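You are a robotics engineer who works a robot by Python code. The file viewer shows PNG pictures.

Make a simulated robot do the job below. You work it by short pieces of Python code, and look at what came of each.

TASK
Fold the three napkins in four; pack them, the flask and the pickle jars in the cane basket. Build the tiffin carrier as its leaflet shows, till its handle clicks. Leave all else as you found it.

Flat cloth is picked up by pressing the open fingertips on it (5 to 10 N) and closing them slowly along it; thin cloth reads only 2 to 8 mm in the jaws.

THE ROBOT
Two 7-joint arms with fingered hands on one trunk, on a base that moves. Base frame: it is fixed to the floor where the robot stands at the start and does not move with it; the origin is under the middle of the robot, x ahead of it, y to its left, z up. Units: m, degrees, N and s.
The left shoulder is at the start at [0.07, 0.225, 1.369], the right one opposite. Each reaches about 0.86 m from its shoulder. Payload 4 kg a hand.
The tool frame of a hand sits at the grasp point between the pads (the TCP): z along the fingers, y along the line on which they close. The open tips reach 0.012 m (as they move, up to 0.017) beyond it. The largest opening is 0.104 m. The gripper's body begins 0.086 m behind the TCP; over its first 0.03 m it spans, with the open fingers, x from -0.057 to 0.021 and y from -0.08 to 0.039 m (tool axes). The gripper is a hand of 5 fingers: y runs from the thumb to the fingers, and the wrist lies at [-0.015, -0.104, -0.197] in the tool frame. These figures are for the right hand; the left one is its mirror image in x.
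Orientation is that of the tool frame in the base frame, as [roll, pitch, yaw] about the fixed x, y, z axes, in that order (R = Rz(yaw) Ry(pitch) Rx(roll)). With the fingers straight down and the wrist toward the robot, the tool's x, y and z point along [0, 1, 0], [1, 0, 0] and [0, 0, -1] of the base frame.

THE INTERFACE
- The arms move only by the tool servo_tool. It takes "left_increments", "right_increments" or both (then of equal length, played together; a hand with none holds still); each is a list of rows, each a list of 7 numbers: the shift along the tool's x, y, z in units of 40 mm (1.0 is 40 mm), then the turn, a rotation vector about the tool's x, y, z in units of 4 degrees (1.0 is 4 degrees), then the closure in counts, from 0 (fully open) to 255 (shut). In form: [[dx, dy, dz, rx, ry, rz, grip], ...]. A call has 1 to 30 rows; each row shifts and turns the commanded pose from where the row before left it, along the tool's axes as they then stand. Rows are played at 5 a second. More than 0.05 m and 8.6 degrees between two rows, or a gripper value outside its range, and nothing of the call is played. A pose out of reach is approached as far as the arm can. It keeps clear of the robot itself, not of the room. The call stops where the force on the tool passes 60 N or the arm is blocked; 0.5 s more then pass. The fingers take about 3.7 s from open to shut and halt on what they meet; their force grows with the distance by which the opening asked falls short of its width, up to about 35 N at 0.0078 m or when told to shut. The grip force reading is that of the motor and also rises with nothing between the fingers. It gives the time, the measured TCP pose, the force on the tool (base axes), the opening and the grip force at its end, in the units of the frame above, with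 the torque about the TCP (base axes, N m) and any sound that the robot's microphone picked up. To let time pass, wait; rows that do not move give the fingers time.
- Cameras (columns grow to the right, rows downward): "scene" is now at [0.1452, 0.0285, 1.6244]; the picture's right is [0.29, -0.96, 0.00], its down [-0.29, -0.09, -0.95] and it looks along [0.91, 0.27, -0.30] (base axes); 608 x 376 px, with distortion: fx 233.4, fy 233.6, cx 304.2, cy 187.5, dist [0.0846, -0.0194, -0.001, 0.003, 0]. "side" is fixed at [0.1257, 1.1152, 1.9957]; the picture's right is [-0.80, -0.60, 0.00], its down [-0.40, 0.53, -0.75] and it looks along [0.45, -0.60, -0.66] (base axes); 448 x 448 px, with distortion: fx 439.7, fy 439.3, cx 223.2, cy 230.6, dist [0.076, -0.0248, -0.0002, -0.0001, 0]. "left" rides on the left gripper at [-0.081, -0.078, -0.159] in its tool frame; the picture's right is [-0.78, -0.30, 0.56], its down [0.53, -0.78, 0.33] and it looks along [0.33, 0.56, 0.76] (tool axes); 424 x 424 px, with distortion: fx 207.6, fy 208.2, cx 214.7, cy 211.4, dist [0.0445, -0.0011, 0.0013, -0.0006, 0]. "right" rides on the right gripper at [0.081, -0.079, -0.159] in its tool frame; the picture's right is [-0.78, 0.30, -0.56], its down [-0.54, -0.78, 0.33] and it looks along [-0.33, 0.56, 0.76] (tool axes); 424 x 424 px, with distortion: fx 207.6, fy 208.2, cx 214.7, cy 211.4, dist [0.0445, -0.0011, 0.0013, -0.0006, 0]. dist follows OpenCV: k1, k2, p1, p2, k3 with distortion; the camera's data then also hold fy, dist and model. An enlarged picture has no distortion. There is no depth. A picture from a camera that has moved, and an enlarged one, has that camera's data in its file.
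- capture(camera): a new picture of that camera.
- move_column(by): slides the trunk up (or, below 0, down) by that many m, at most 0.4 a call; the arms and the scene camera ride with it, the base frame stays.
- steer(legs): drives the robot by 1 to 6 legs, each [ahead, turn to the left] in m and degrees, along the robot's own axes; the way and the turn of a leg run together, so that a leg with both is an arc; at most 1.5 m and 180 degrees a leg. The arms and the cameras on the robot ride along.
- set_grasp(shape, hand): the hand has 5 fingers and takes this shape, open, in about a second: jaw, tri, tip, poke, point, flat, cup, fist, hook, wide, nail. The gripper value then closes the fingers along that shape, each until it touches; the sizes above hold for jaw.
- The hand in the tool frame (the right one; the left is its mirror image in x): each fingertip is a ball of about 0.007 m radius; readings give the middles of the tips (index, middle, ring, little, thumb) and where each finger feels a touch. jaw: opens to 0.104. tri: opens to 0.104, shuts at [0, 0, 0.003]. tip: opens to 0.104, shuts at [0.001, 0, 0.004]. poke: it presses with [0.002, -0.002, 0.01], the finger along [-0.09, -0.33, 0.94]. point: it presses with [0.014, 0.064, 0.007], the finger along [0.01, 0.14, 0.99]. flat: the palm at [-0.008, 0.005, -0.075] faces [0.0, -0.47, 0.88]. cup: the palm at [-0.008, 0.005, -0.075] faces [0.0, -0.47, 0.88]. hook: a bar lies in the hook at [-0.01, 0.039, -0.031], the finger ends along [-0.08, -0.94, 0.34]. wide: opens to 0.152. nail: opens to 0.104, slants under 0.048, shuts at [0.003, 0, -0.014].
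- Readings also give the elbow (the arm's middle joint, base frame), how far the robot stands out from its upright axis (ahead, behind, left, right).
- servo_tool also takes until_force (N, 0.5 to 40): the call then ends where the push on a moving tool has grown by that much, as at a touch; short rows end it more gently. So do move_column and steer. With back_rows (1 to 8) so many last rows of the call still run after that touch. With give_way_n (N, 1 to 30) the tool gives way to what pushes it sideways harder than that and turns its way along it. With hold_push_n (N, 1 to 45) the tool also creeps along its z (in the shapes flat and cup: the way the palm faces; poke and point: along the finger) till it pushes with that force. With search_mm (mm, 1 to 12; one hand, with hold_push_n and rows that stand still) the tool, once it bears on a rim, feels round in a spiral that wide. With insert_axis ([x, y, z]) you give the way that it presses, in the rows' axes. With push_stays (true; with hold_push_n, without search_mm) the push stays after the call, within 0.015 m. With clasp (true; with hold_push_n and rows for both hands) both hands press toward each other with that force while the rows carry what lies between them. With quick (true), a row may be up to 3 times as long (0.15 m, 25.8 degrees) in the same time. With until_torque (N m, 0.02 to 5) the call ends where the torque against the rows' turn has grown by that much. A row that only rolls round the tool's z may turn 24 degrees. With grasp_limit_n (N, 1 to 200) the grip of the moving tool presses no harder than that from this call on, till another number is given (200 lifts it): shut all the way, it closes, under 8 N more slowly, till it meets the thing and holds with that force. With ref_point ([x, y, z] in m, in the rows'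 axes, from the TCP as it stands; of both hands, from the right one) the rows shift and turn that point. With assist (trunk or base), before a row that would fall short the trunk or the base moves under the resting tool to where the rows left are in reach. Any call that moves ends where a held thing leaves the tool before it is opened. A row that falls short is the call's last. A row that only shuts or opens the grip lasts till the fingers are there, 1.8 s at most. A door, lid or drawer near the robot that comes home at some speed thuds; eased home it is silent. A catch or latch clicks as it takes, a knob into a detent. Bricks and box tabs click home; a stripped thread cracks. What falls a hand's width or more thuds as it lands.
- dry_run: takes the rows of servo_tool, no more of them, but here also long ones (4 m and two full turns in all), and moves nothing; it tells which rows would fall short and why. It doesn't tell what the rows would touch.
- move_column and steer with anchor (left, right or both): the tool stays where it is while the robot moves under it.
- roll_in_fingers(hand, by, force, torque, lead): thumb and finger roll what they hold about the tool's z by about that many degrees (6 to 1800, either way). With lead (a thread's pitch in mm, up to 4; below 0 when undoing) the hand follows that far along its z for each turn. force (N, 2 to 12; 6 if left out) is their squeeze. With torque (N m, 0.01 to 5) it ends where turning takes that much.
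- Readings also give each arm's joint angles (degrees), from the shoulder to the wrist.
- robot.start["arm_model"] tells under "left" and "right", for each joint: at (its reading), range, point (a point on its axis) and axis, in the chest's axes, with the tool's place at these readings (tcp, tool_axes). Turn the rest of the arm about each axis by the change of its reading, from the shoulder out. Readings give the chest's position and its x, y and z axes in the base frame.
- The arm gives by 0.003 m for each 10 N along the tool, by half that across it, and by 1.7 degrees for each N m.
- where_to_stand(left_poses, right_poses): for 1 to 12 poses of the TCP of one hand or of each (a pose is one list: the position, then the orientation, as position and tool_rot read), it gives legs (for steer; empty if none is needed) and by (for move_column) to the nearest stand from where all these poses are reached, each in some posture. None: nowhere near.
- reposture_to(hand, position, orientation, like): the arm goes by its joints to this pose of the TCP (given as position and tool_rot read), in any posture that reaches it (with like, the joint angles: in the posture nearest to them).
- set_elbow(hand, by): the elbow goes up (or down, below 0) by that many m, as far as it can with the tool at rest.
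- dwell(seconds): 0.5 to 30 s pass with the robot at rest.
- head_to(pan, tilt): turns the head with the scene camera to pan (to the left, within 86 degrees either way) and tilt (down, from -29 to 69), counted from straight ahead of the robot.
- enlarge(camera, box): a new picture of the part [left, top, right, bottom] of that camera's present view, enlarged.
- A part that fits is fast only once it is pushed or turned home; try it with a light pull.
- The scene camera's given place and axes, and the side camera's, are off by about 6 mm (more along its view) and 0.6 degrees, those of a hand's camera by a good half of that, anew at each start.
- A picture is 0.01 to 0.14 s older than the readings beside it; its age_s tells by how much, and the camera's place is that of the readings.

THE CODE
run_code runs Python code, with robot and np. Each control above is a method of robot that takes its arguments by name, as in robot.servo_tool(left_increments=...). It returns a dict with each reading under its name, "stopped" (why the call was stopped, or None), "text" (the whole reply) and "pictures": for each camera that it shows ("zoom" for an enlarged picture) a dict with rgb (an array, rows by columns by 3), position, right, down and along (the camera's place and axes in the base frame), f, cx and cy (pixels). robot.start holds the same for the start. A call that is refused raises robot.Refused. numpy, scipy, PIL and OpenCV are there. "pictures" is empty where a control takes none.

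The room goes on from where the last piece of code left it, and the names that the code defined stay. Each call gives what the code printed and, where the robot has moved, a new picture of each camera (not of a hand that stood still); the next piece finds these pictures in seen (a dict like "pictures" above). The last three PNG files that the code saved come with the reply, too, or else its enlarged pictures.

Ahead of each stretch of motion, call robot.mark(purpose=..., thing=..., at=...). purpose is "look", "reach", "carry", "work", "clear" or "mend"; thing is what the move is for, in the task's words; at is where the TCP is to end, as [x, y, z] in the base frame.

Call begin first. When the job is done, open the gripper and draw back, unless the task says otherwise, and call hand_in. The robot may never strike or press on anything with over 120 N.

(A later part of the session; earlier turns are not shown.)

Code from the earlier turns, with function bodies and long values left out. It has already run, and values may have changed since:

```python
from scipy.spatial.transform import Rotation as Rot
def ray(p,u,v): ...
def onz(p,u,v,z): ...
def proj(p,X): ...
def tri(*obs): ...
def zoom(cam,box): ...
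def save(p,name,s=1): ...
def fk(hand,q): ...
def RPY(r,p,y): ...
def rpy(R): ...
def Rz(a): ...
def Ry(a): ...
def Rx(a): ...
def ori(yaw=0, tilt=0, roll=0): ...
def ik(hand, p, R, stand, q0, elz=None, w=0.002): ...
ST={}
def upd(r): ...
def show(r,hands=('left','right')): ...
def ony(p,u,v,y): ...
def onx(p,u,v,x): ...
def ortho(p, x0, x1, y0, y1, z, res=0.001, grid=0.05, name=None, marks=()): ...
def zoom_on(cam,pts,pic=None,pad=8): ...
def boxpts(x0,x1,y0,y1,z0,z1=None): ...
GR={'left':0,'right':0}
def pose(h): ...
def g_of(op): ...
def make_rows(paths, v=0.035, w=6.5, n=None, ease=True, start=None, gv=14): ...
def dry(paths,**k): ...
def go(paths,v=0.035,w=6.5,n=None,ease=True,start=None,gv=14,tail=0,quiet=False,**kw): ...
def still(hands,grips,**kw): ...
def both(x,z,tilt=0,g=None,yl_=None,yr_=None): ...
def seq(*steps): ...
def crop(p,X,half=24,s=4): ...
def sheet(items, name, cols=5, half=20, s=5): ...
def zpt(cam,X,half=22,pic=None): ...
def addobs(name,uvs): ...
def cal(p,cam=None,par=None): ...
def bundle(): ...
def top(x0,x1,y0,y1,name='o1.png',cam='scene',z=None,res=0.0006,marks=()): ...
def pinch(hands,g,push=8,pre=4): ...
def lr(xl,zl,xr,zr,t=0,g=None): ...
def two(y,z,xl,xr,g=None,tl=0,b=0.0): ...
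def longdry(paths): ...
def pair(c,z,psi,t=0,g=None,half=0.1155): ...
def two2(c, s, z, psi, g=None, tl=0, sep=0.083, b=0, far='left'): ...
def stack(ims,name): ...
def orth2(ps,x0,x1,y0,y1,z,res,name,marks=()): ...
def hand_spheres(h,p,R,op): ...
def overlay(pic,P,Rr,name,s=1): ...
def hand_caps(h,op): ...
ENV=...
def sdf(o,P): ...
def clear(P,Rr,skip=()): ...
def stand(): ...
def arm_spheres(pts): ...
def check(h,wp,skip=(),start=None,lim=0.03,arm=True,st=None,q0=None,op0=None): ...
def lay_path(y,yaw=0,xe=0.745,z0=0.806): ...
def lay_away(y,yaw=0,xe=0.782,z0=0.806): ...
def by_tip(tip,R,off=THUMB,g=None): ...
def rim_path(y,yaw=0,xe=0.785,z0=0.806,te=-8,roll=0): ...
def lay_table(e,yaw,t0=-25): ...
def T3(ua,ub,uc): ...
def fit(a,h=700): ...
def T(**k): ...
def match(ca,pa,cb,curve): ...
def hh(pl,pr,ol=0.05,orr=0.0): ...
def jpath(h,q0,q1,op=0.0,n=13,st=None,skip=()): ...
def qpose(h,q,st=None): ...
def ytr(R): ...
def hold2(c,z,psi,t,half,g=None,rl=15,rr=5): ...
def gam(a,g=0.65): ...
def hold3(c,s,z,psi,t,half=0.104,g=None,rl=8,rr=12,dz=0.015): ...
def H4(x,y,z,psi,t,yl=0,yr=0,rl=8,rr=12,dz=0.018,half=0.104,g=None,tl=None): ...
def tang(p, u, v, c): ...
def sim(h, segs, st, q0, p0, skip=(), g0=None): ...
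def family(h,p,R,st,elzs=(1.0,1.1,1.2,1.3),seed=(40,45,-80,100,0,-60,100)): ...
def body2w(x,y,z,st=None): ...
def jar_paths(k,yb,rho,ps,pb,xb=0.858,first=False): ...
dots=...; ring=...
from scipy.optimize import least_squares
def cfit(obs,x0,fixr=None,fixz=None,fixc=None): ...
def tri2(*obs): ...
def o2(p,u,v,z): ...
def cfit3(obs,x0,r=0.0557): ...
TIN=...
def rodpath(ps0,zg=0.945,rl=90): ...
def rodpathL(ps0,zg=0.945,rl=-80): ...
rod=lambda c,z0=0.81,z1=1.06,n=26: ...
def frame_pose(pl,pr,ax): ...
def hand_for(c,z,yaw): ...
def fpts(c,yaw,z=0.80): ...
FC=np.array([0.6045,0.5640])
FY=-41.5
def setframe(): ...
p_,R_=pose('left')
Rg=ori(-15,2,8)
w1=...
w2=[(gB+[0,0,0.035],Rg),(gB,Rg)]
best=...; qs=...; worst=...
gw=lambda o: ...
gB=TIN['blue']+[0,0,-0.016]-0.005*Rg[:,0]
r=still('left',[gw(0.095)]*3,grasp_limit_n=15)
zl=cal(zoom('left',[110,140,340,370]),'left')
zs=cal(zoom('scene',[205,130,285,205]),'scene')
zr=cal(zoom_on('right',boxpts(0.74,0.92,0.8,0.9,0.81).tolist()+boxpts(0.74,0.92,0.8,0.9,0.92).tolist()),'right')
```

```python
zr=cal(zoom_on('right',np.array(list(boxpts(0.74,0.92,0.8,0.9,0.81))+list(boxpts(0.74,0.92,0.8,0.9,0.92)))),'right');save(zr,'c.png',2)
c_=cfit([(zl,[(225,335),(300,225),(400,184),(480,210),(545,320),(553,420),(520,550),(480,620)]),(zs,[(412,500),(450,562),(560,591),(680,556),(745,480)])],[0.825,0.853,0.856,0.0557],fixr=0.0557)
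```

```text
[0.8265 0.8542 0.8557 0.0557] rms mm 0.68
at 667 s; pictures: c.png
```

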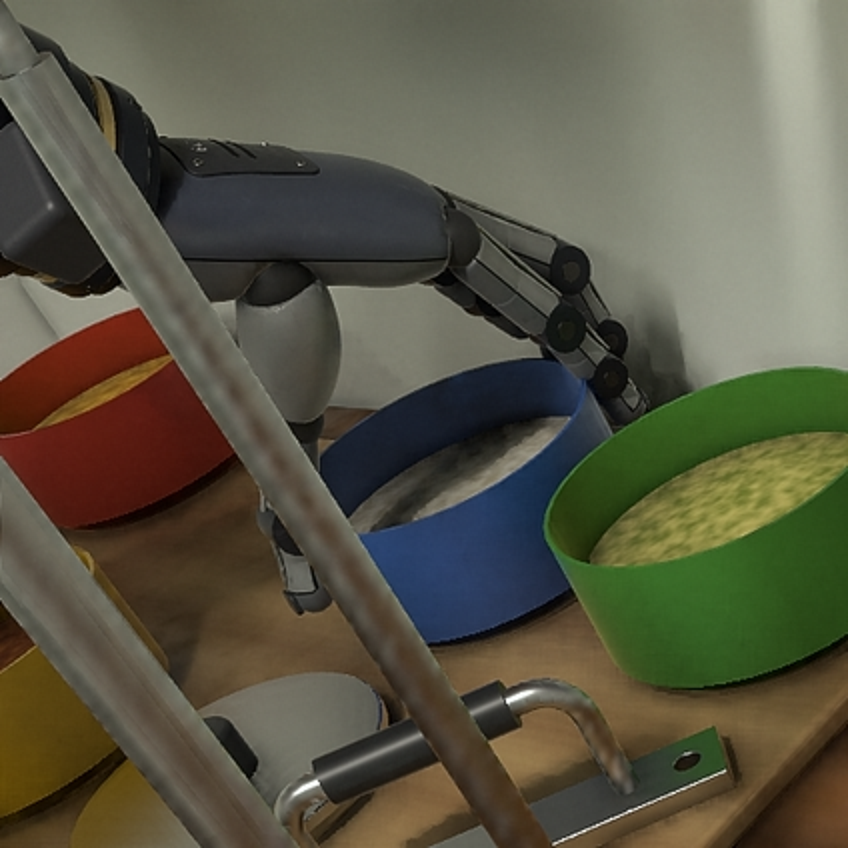

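```python
TIN['blue']=np.array([0.8268,0.854,0.8562])
gB=TIN['blue']+[0,0,-0.0065]-0.005*Rg[:,0]-0.001*Rg[:,1]
r=go({'left':[(None,None,gw(0.127)),(gB,Rg,gw(0.124))]},v=0.01,gv=60,ease=False,quiet=True);print(ST['left_opening'],ST['left_fingertips'])
r=still('left',[gw(0.095)]*3,grasp_limit_n=15);print(ST['left_fingertips'])
zl=cal(zoom('left',[110,140,340,370]),'left');dots(zl,ring(TIN['blue'],0.0557,0.8565,60),'a.png')
zs=cal(zoom('scene',[205,130,285,205]),'scene');save(zs,'b.png',2)
zr=cal(zoom_on('right',np.array(list(boxpts(0.74,0.92,0.8,0.9,0.81))+list(boxpts(0.74,0.92,0.8,0.9,0.92)))),'right');save(zr,'c.png',2)
```

```text
0.1226 [[-0.0071, 0.0607, 0.0009], [0.0107, 0.0637, 0.0019], [0.0263, 0.0578, -0.0001], [0.0431, 0.0567, -0.0177], [-0.0004, -0.0704, -0.0047]]
t 669.1 stopped: None | base [0.1669, 0.6622, -0.7] chest z 1.2724
  left [0.8242, 0.8496, 0.8495] [178.3, -8.1, 74.9] F [0.7, 1.2, 2.4] M [-0.04, 0.34, -0.18] open 0.0991 gf 14.5 q [46.4, 31.3, -59.3, 76.6, 28.9, -53.5, 28.7] el [0.46, 1.04, 1.079]
  * left_mean force [0.75, 1.17, 1.23]
  * left_touch [[-0.0046, 0.0533, -0.0085], [0.011, 0.054, 0.0031], [0.0259, 0.0506, 0.0003], None, [-0.0008, -0.0554, -0.0112]]
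  * right_mean force [-1.57, 1.39, -2.21]
  * left joints allow a turn about the tool's z of [80.0, -110.0]
  * stops so far 2
[[-0.0059, 0.059, 0.0017], [0.0114, 0.0578, 0.0037], [0.0277, 0.0548, 0.0003], [0.0424, 0.053, -0.0158], [0.0004, -0.0635, 0.0004]]
at 669 s; pictures: scene, left, side, a.png, b.png, c.png
```

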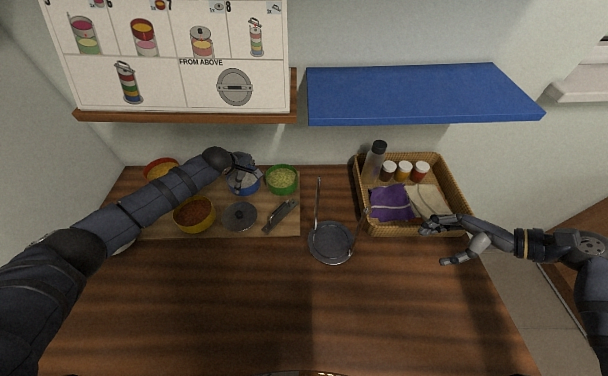

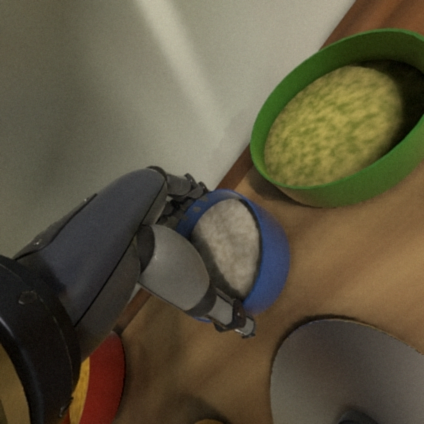

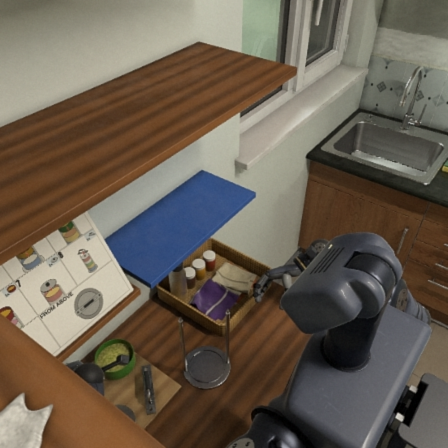

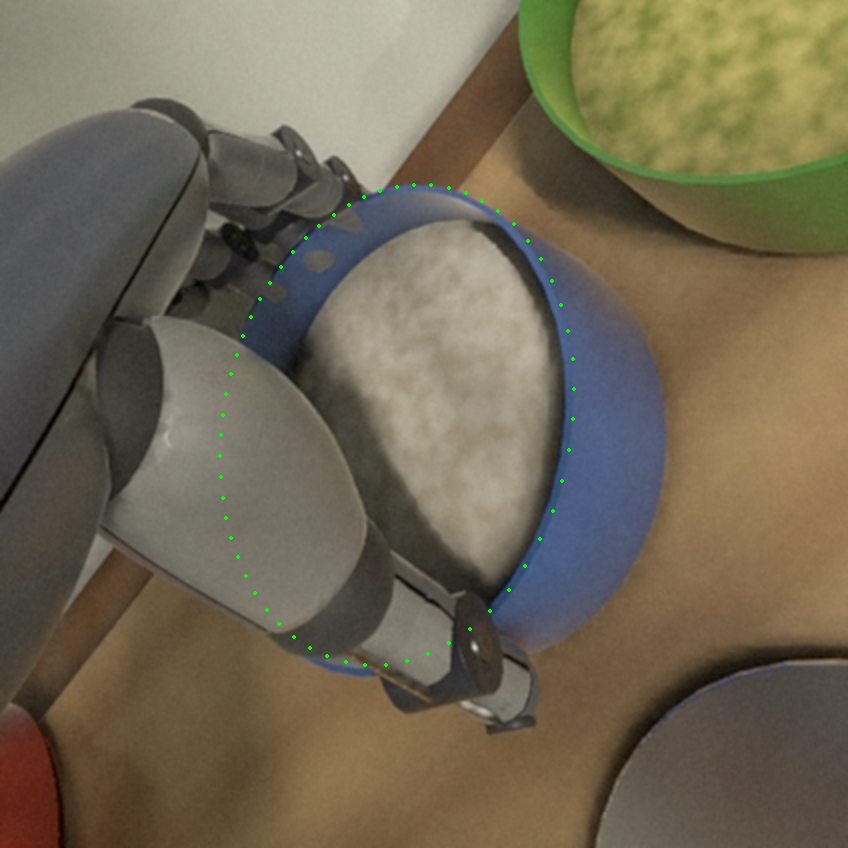

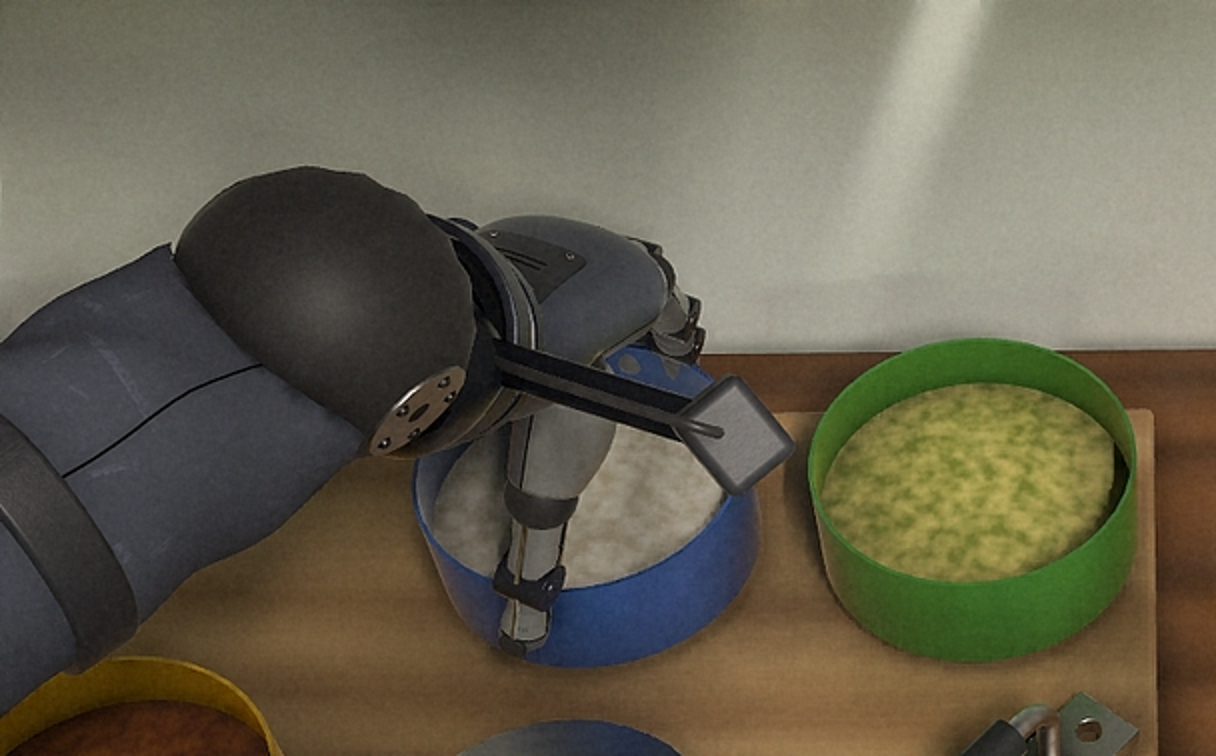

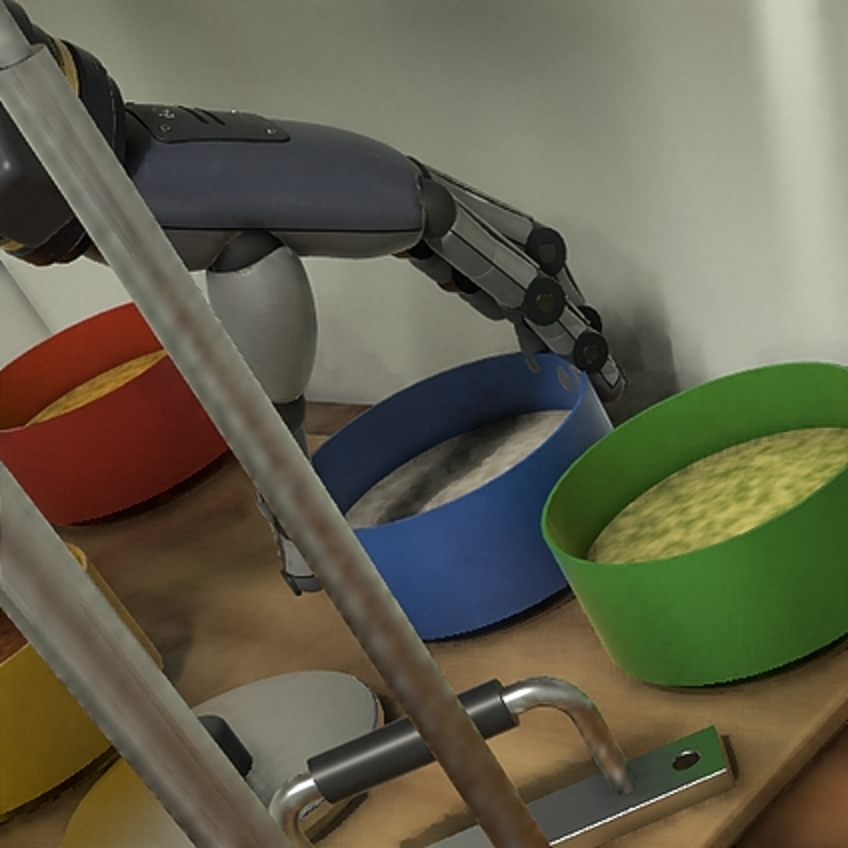

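```python
RT=0.0557;HT=0.0415;HF=0.005
HD=lambda: Rz(FY)@np.array([1.,0,0])
def inhand(c,n=(0,0,1)):
    p,R=pose('left');return R.T@(np.array(c)-p),R.T@np.array(n,float)
def tin_clear(wp,ct,skip=(),start=None):
    p,R=start or pose('left');rows,_=make_rows({'left':wp},start={'left':(p,R)},v=0.01);best={}
    for rw in rows['left']:
        p=p+R@np.array(rw[:3])*0.04;R=R@Rot.from_rotvec(np.radians(np.array(rw[3:6])*4)).as_matrix();c=p+R@ct
        P=np.vstack([ring(c,RT,c[2]+dz,48) for dz in(0,-0.02,-HT)]+[ring(c,r_,c[2]-HT-HF,36) for r_ in(0.051,0.035,0.015)])
        for k,v in clear(P,0,skip).items():
            if v<best.get(k,(9,))[0]: best[k]=(round(v,4),c.round(3).tolist())
    print('tin',{k:v for k,v in best.items() if v[0]<0.02})
ct,nt=inhand([0.8262,0.8545,0.857]);print(ct,nt)
ENV.pop('tblue')
def tp(c,yaw,Rb_):  # TCP pose for rim centre c
    R=Rz(yaw)@Rb_;return (np.array(c,float)-R@ct,R)
Rb_=Rz(15)@pose('left')[1]
E=np.r_[FC-0.105*HD()[:2],0.880]
cw=[tp([0.824,0.8545,0.877],-15,Rb_),tp([0.78,0.852,0.894],-17,Rb_),tp([0.66,0.84,0.912],-25,Rb_),tp([0.555,0.75,0.910],-36,Rb_),tp(E,FY,Rb_)]
tin_clear(cw,ct);check('left',cw,op0=0.111);d=dry({'left':cw},v=0.05)
iw=[tp(np.r_[FC,0.872],FY,Rb_),tp(np.r_[FC,0.855],FY,Rb_)]
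tin_clear(iw,ct,start=cw[-1]);check('left',iw,op0=0.111,start=cw[-1])
```

```text
[ 0.0063  0.0009 -0.0067] [ 0.1409  0.0294 -0.9896]
tin {'table': (0.0146, [0.826, 0.854, 0.861]), 'framebase': (0.0199, [0.526, 0.634, 0.88]), 'board': (0.0036, [0.826, 0.854, 0.861]), 'knob': (0.0181, [0.759, 0.851, 0.899]), 'hd0': (0.0155, [0.602, 0.808, 0.912])}
{} ik miss 0.0 q [ 29.  23. -76. 123.   4. -81.  40.]
13 rows: every row is in reach
left fingertips at the last pose, as now bent (base frame): [[0.562, 0.587, 0.869], [0.574, 0.601, 0.87], [0.582, 0.614, 0.875], [0.588, 0.625, 0.895], [0.475, 0.672, 0.868]]
tin {'table': (0.0085, [0.604, 0.564, 0.855]), 'rodL': (0.0033, [0.601, 0.567, 0.875]), 'rodR': (0.0033, [0.601, 0.567, 0.875]), 'framebase': (-0.0051, [0.604, 0.564, 0.855])}
{'rodL': (0.016, [0.554, 0.601, 0.872]), 'rodR': (0.019, [0.601, 0.561, 0.848]), 'framebase': (0.023, [0.601, 0.561, 0.848])} ik miss 0.0 q [ 36.  10. -75. 100.   9. -72.  37.]
at 669 s; pictures: scene, side
```

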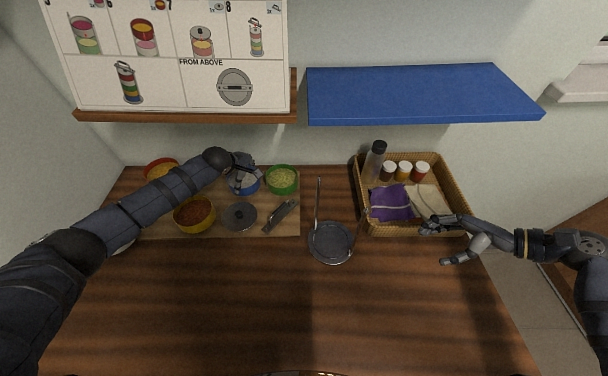

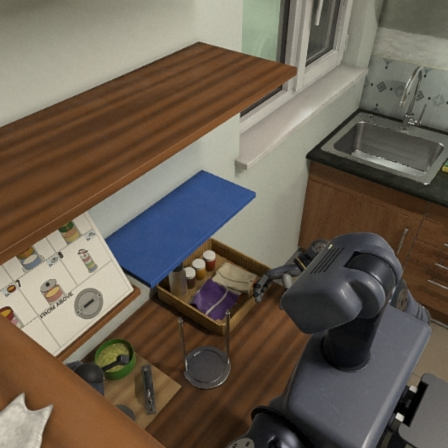

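```python
robot.mark(purpose='carry',thing='blue tin into the tiffin frame',at=iw[-1][0].tolist())
r=go({'left':cw[:1]},v=0.008)
print(ST['left_fingertips'])
def tin_now():
    p,R=pose('left');return p+R@ct,R@nt
def tinpts(c,n,N=48):
    n=np.array(n,float);a=np.cross(n,[0,1,0]);a/=np.linalg.norm(a);b_=np.cross(n,a);t=np.linspace(0,2*np.pi,N,endpoint=False)
    C=RT*(np.outer(np.cos(t),a)+np.outer(np.sin(t),b_));return np.vstack([c+C,c+C-HT*n])
c_,n_=tin_now()
zl=cal(zoom('left',[110,140,340,370]),'left');dots(zl,tinpts(c_,n_),'a.png')
zr=cal(zoom_on('right',tinpts(c_,n_)),'right');dots(zr,tinpts(c_,n_),'c.png')
```

```text
t 670.6 stopped: None | base [0.1668, 0.6622, -0.7] chest z 1.2724
  left [0.8222, 0.8497, 0.8681] [178.0, -8.1, 75.1] F [0.2, 1.3, -3.1] M [-0.24, 0.0, -0.22] open 0.1058 gf 15.2 q [47.0, 32.6, -58.6, 79.9, 29.4, -56.0, 29.1] el [0.459, 1.047, 1.084]
  * left_touch [[-0.0051, 0.0525, -0.0091], [0.0112, 0.0539, 0.0031], [0.0248, 0.0509, -0.0012], None, [0.0002, -0.0556, -0.0098]]
  * left joints allow a turn about the tool's z of [90.0, -110.0]
  * stops so far 2
[[-0.0059, 0.059, 0.0017], [0.0114, 0.0584, 0.0042], [0.0277, 0.0548, 0.0003], [0.0424, 0.053, -0.0158], [-0.0011, -0.0636, -0.0003]]
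at 671 s; pictures: scene, left, side, a.png, c.png
```

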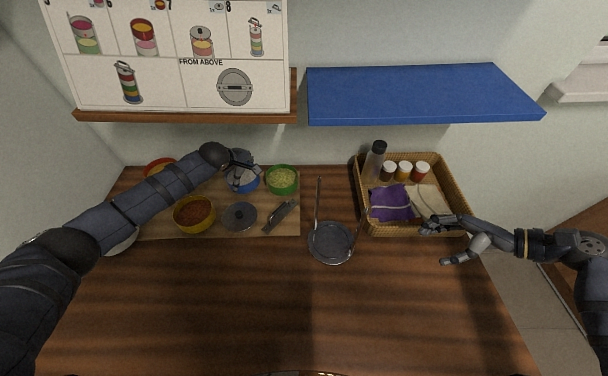

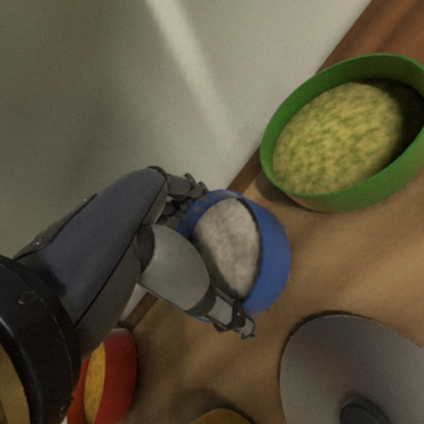

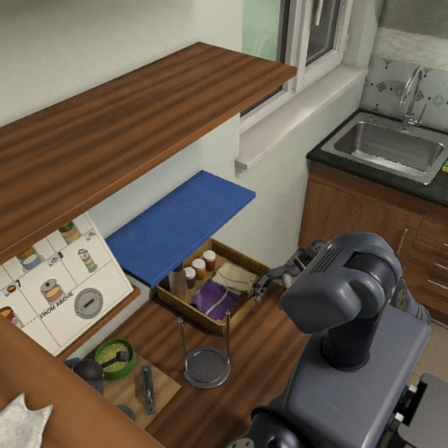

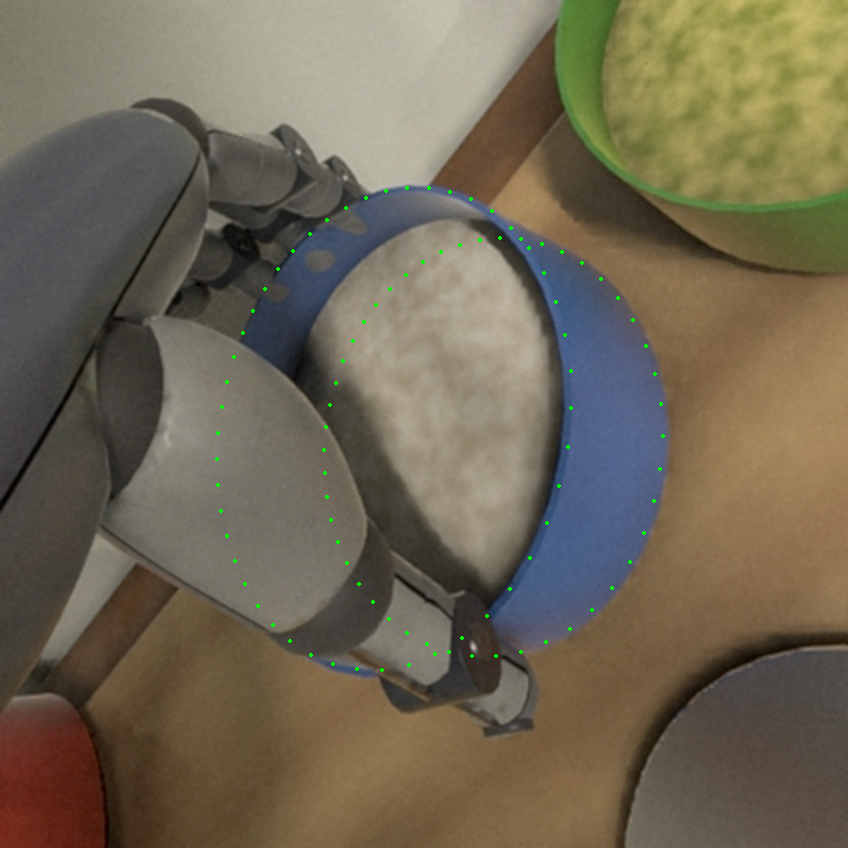

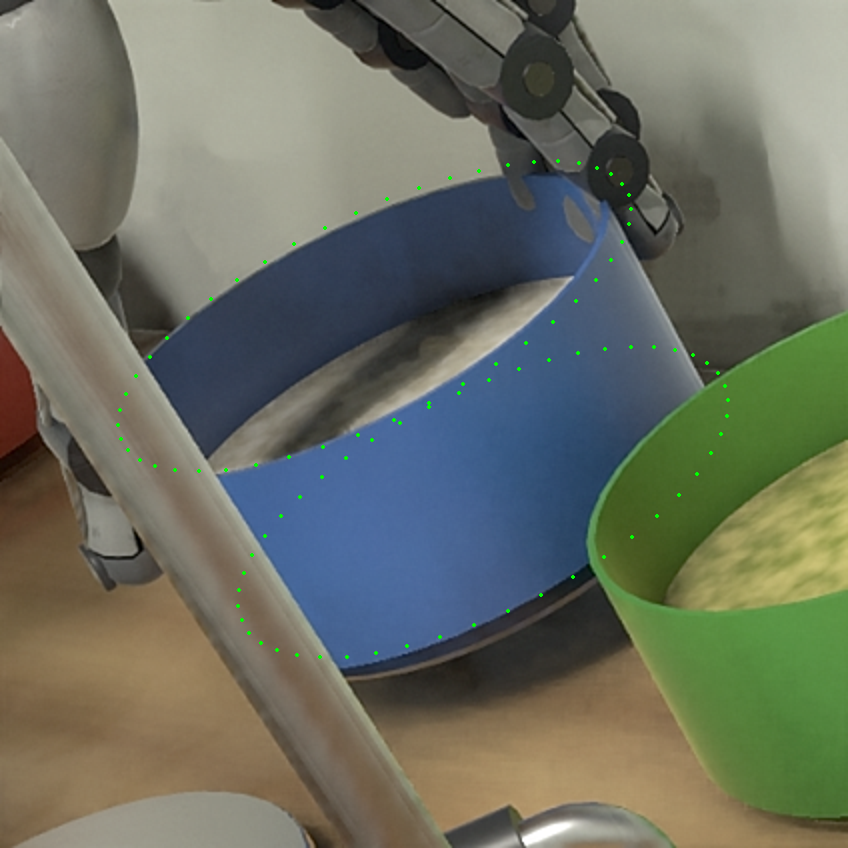

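```python
r=go({'left':cw[1:]},v=0.025,w=4)
c_,n_=tin_now();print(c_,n_)
fr=lambda: np.vstack([ring(FC,0.0555,0.8136,48),rod(ENV['rodL'][1]),rod(ENV['rodR'][1])])
allp=np.vstack([tinpts(c_,n_),ring(FC,0.071,0.808)])
zl=cal(zoom_on('left',allp,pad=4),'left');dots(zl,np.vstack([tinpts(c_,n_),fr()]),'a.png')
zs=cal(zoom_on('scene',allp,pad=4),'scene');dots(zs,np.vstack([tinpts(c_,n_),fr()]),'b.png')
zr=cal(zoom_on('right',allp,pad=4),'right');dots(zr,np.vstack([tinpts(c_,n_),fr()]),'c.png')
```

```text
t 674.9 stopped: None | base [0.1668, 0.6622, -0.7] chest z 1.2717
  left [0.5213, 0.6302, 0.8723] [178.5, -8.1, 48.2] F [0.2, 1.9, -1.6] M [-0.25, 0.43, -0.16] open 0.1057 gf 14.5 q [28.7, 23.0, -75.8, 123.3, 3.7, -80.9, 39.0] el [0.395, 0.996, 1.001]
  * left_touch [[-0.0059, 0.0533, -0.0091], [0.0111, 0.0531, 0.0042], [0.0253, 0.0502, 0.0014], None, [-0.0015, -0.0565, -0.0093]]
  * left joints allow a turn about the tool's z of [240.0, -80.0]
  * stops so far 2
[0.5253 0.6337 0.8798] [ 0.0026 -0.0023  1.    ]
at 675 s; pictures: scene, left, side, a.png, b.png, c.png
```

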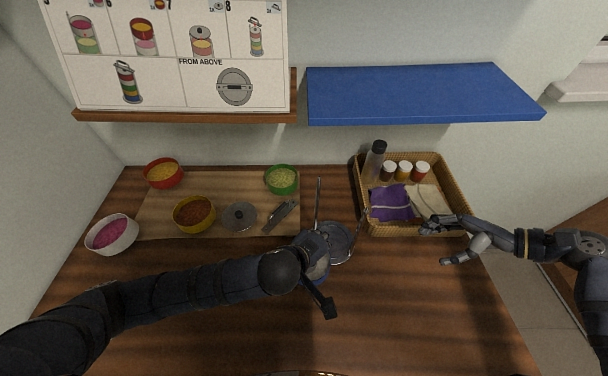

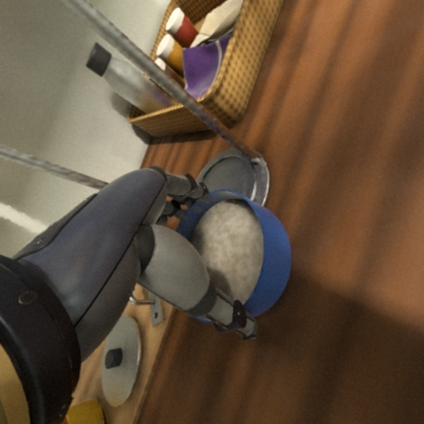

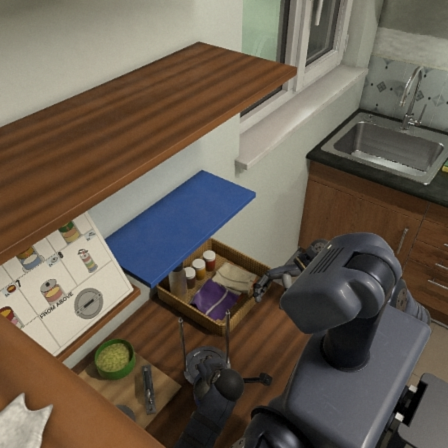

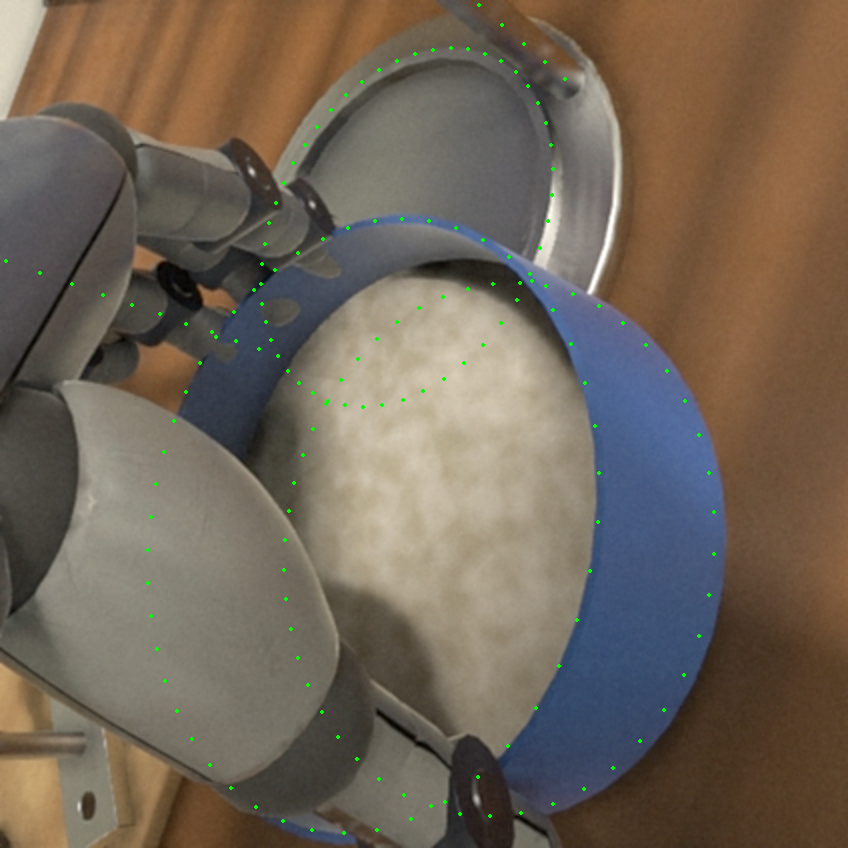

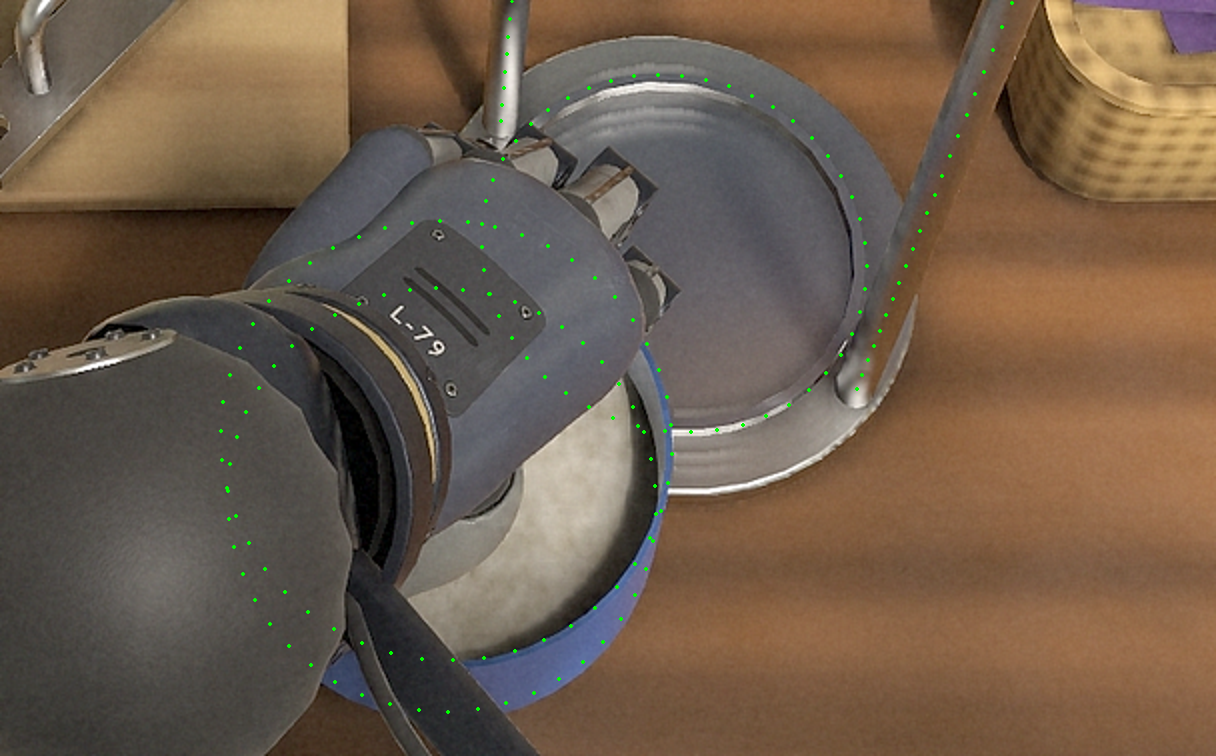

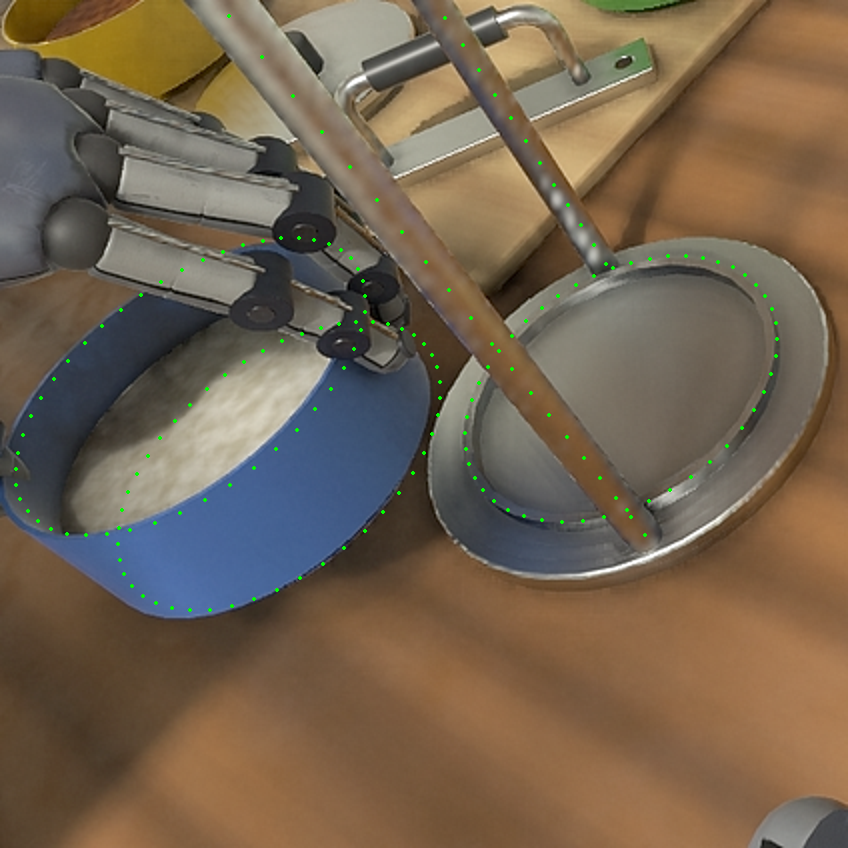

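```python
from scipy.ndimage import map_coordinates, gaussian_filter
def basis(n):
    n=np.array(n,float);n/=np.linalg.norm(n);a=np.cross(n,[0,1,0]);a/=np.linalg.norm(a);return n,a,np.cross(n,a)
def tin_edges(p,c,n,N=72,R_=RT,H=HT,parts='rlsn'):
    # visible edge points as local coords (angle, radius, depth) 
    n,a,b_=basis(n);o=np.array(p['position'])-c;oa,ob=o@a,o@b_;D=np.hypot(oa,ob);t0=np.arctan2(ob,oa);half=np.arccos(min(1,R_/D)) if D>R_ else 0
    L=[]
    for t in np.linspace(-np.pi,np.pi,N,endpoint=False):
        if abs(t)>half+0.05 and 'r' in parts: L.append((t0+t,R_,0,0))
        if abs(t)<half-0.05:
            if 'l' in parts: L.append((t0+t,R_,H,0))
            if 'n' in parts and abs(t)<half-0.25: L.append((t0+t,R_-0.0014,0,0))
    if half>0 and 's' in parts:
        for s in(-1,1):
            for h in np.linspace(0.1,0.9,8): L.append((t0+s*half,R_,h*H,1))
    return np.array(L)
def loc2w(L,c,n,dt=0,dh=0):
    n,a,b_=basis(n);t=L[:,0]+dt*(1-L[:,3]);return c+L[:,1:2]*(np.outer(np.cos(t),a)+np.outer(np.sin(t),b_))-np.outer(L[:,2]+dh*L[:,3],n)
def fit_tin(pics,c,n,free=(1,1,1,1,1),its=(0.005,0.003,0.0018,0.0012),R_=RT,H=HT,parts='rlsn',show_=True,masks=None):
    c=np.array(c,float);n=np.array(n,float);fr_=np.array(free,bool)
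    ims=[gaussian_filter(np.sqrt(p['rgb'].astype(float)),(1,1,0)) for p in pics]
    for rng in its:
        obs=[]
        for k,(p,im) in enumerate(zip(pics,ims)):
            L=tin_edges(p,c,n,R_=R_,H=H,parts=parts);P=loc2w(L,c,n);uv=proj(p,P);tg=proj(p,loc2w(L,c,n,0.01,0.0005))-uv;tg/=np.linalg.norm(tg,axis=1)[:,None];nm=np.c_[-tg[:,1],tg[:,0]]
            sc=p['f']/np.linalg.norm(P-p['position'],axis=1).mean();s=np.linspace(-rng,rng,41)*sc;keep=[];tgt=[]
            for i in range(len(L)):
                g=0
                for j in(-2,0,2):
                    q=uv[i]+np.outer(s,nm[i])+j*tg[i];f=lambda q_:np.stack([map_coordinates(im[...,ch],[q_[:,1],q_[:,0]],order=1,mode='nearest') for ch in range(3)],1)
                    g=g+f(q+0.7*nm[i])-f(q-0.7*nm[i])
                g=g/3;gm=g.mean(1,keepdims=True);m=np.linalg.norm(2.5*(g-gm)+gm,axis=1);j=m.argmax()
                Hh,Ww=im.shape[:2]
                if 0<j<40 and m[j]>0.5 and 3<uv[i,0]<Ww-3 and 3<uv[i,1]<Hh-3: keep.append(i);tgt.append(uv[i]+s[j]*nm[i])
            obs.append((p,L[keep],np.array(tgt),nm[keep],sc))
        x0=np.r_[c,n[:2]/n[2]]
        def un(y): x=x0.copy();x[fr_]=y;return x
        def f(y):
            x=un(y);return np.concatenate([((proj(p,loc2w(L,x[:3],[x[3],x[4],1]))-t)*nm).sum(1)/sc for p,L,t,nm,sc in obs])*1000
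        s_=least_squares(f,x0[fr_],loss='cauchy',f_scale=max(0.4,rng*250),x_scale=np.array([1,1,1,15,15.])[fr_]*1e-3);x=un(s_.x);c=x[:3];n=np.array([x[3],x[4],1]);n/=np.linalg.norm(n)
    if show_: print('c',c.round(4),'tilt deg',np.degrees(n[:2]).round(1),'med',np.median(np.abs(s_.fun)).round(2),'n',[len(o[1]) for o in obs])
    return c,n
for pics in([zl],[zr],[zl,zs],[zl,zr,zs]): c2,n2=fit_tin(pics,c_,n_)
dots(zl,tinpts(c2,n2),'a.png');dots(zs,tinpts(c2,n2),'b.png');dots(zr,tinpts(c2,n2),'c.png')
print('ring');
for pics in([zl],[zr],[zs]): fit_tin(pics,np.r_[FC,0.8077],[0,0,1],free=(1,1,0,0,0),R_=0.0711,H=0.001,parts='r',its=(0.002,0.001))
```

```text
c [0.5225 0.6338 0.882 ] tilt deg [0.8 1. ] med 0.09 n [79]
c [0.5215 0.6317 0.8832] tilt deg [1.  0.8] med 0.12 n [90]
c [0.5228 0.634  0.8816] tilt deg [0.7 1. ] med 0.22 n [77, 49]
c [0.5226 0.6339 0.8817] tilt deg [0.7 0.6] med 0.24 n [74, 70, 54]
ring
c [0.6046 0.5635 0.8077] tilt deg [0. 0.] med 0.17 n [20]
c [0.6036 0.5649 0.8077] tilt deg [0. 0.] med 0.11 n [36]
c [0.6055 0.5645 0.8077] tilt deg [0. 0.] med 0.1 n [29]
at 675 s; pictures: a.png, b.png, c.png
```

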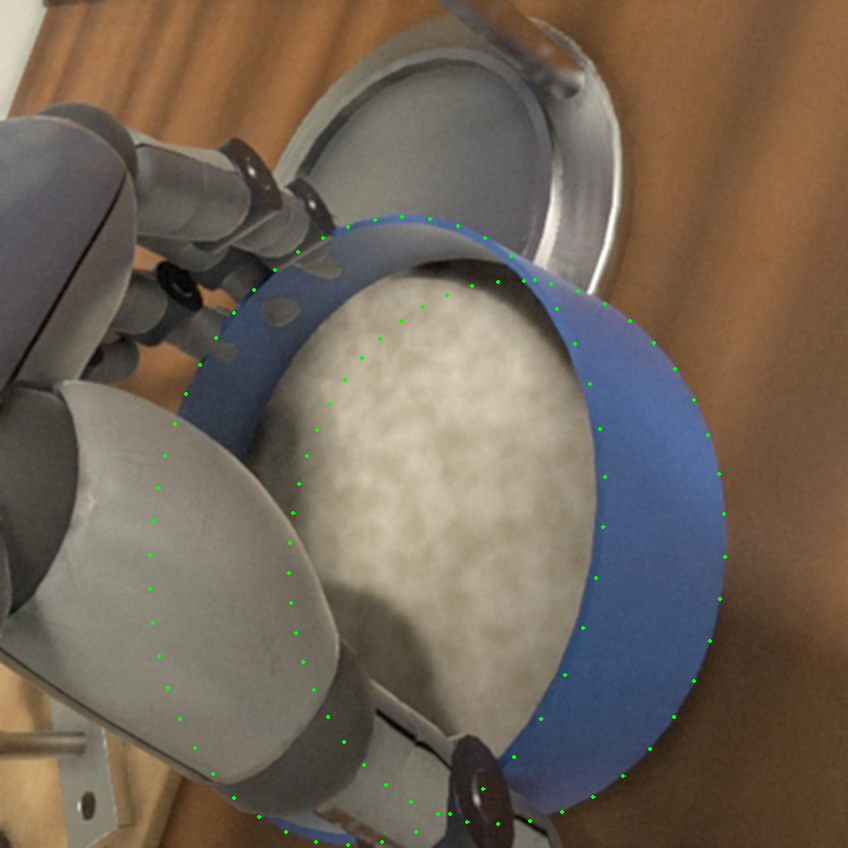

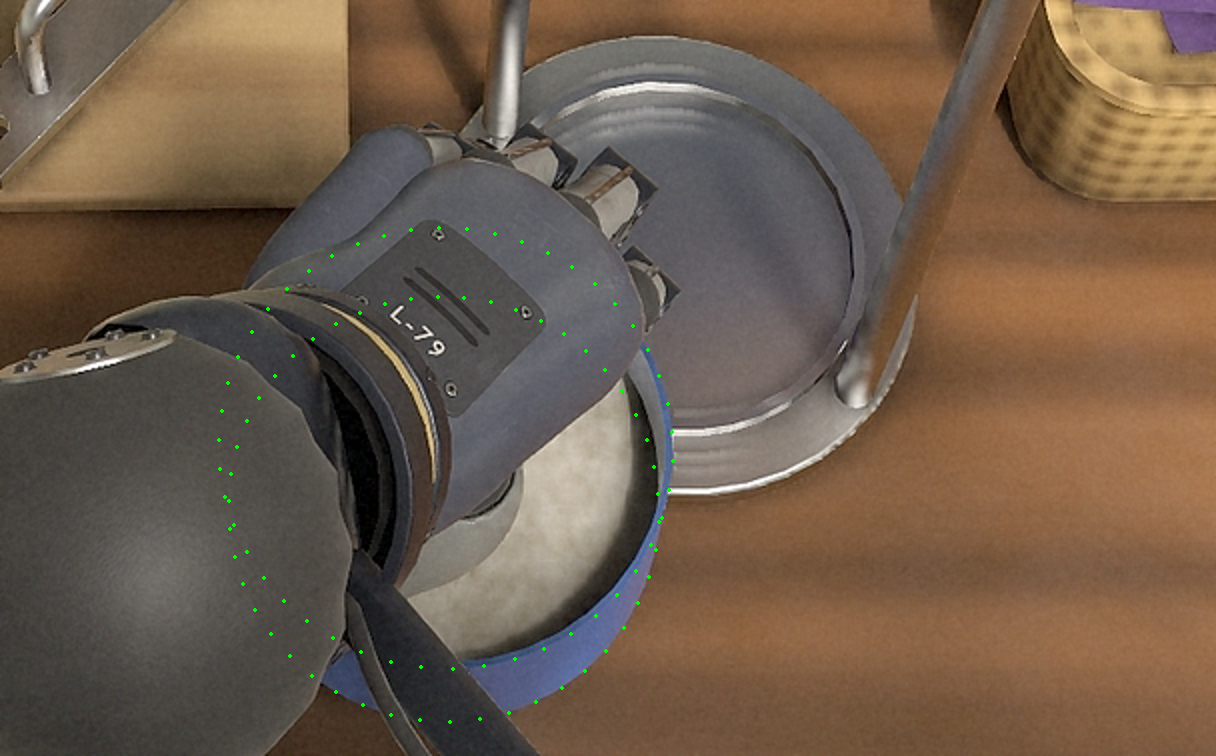

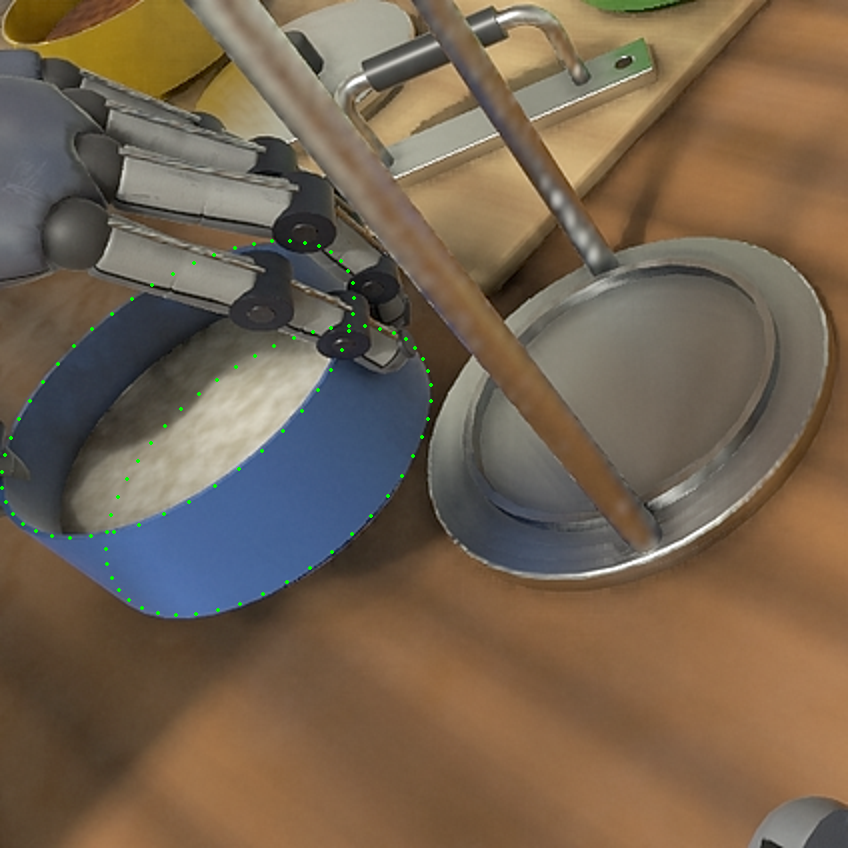

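```python
def level(R,n):
    ax=np.cross(n,[0,0,1]);return Rot.from_rotvec(ax).as_matrix()@R
def tinpose(c):
    return (np.array(c,float)-RH@ct,RH)
ct,nt=inhand(c2,n2);RH=level(pose('left')[1],n2);print(ct,ytr(RH))
h_=HD()[:2]
iw=[tinpose(np.r_[FC-0.075*h_,0.879]),tinpose(np.r_[FC-0.03*h_,0.872]),tinpose(np.r_[FC,0.8655])]
tin_clear(iw,ct);check('left',iw,op0=0.111)
r=go({'left':iw},v=0.012)
def look(extra=None,cams=('left','scene','right'),sv=True,zlo=None):
    global zl,zs,zr
    c_,n_=tin_now();P=np.vstack([tinpts(c_,n_)]+([] if extra is None else [extra]))
    zl,zs,zr=[cal(zoom_on(k,P,pad=5),k) for k in cams]
    print('model',c_.round(4),np.degrees(n_[:2]).round(1))
    for pics in([zl],[zr]): fit_tin(pics,c_,n_)
    c2,n2=fit_tin([zl,zr,zs],c_,n_)
    if sv:
        for z,nm in((zl,'a.png'),(zs,'b.png'),(zr,'c.png')): dots(z,tinpts(c2,n2,32),nm)
    return c2,n2
c2,n2=look(ring(FC,0.072,0.808))
for pics in([zl],[zr],[zs]): fit_tin(pics,np.r_[FC,0.8077],[0,0,1],free=(1,1,0,0,0),R_=0.0711,H=0.001,parts='r',its=(0.002,0.001))
```

```text
[ 0.005  -0.0013 -0.0089] [-42.   2.   9.]
tin {'table': (0.019, [0.604, 0.564, 0.866]), 'rodL': (0.0032, [0.602, 0.566, 0.866]), 'rodR': (0.0033, [0.602, 0.566, 0.866]), 'framebase': (0.0054, [0.604, 0.564, 0.866])}
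{'rodL': (0.017, [0.563, 0.596, 0.867]), 'rodR': (0.019, [0.597, 0.566, 0.858])} ik miss 0.0 q [ 36.  10. -74. 101.   8. -74.  35.]
t 677.6 stopped: None | base [0.1668, 0.6622, -0.7] chest z 1.2719
  left [0.6029, 0.5606, 0.8567] [178.2, -8.9, 48.3] F [-0.8, 0.8, -0.7] M [-0.14, 0.16, -0.02] open 0.1049 gf 15.5 q [35.9, 10.0, -73.8, 101.2, 8.3, -73.7, 35.3] el [0.438, 0.923, 1.009]
  * left_touch [[-0.0049, 0.0511, -0.0082], [0.011, 0.0519, 0.004], [0.0248, 0.0502, 0.0], None, [-0.0002, -0.0571, -0.0111]]
  * left joints allow a turn about the tool's z of [150.0, -50.0]
  * stops so far 2
model [0.6041 0.5643 0.8662] [-0.1  0.2]
c [0.6032 0.5654 0.8658] tilt deg [-0.2 -0.4] med 0.09 n [78]
c [0.6022 0.5639 0.8669] tilt deg [-0.1 -0.6] med 0.13 n [90]
c [0.6031 0.5652 0.8659] tilt deg [-0.1 -0.8] med 0.3 n [78, 93, 41]
c [0.6038 0.564  0.8077] tilt deg [0. 0.] med 0.44 n [13]
c [0.6038 0.5648 0.8077] tilt deg [0. 0.] med 0.3 n [15]
c [0.6042 0.5643 0.8077] tilt deg [0. 0.] med 0.14 n [6]
at 678 s; pictures: scene, left, side, a.png, b.png, c.png
```

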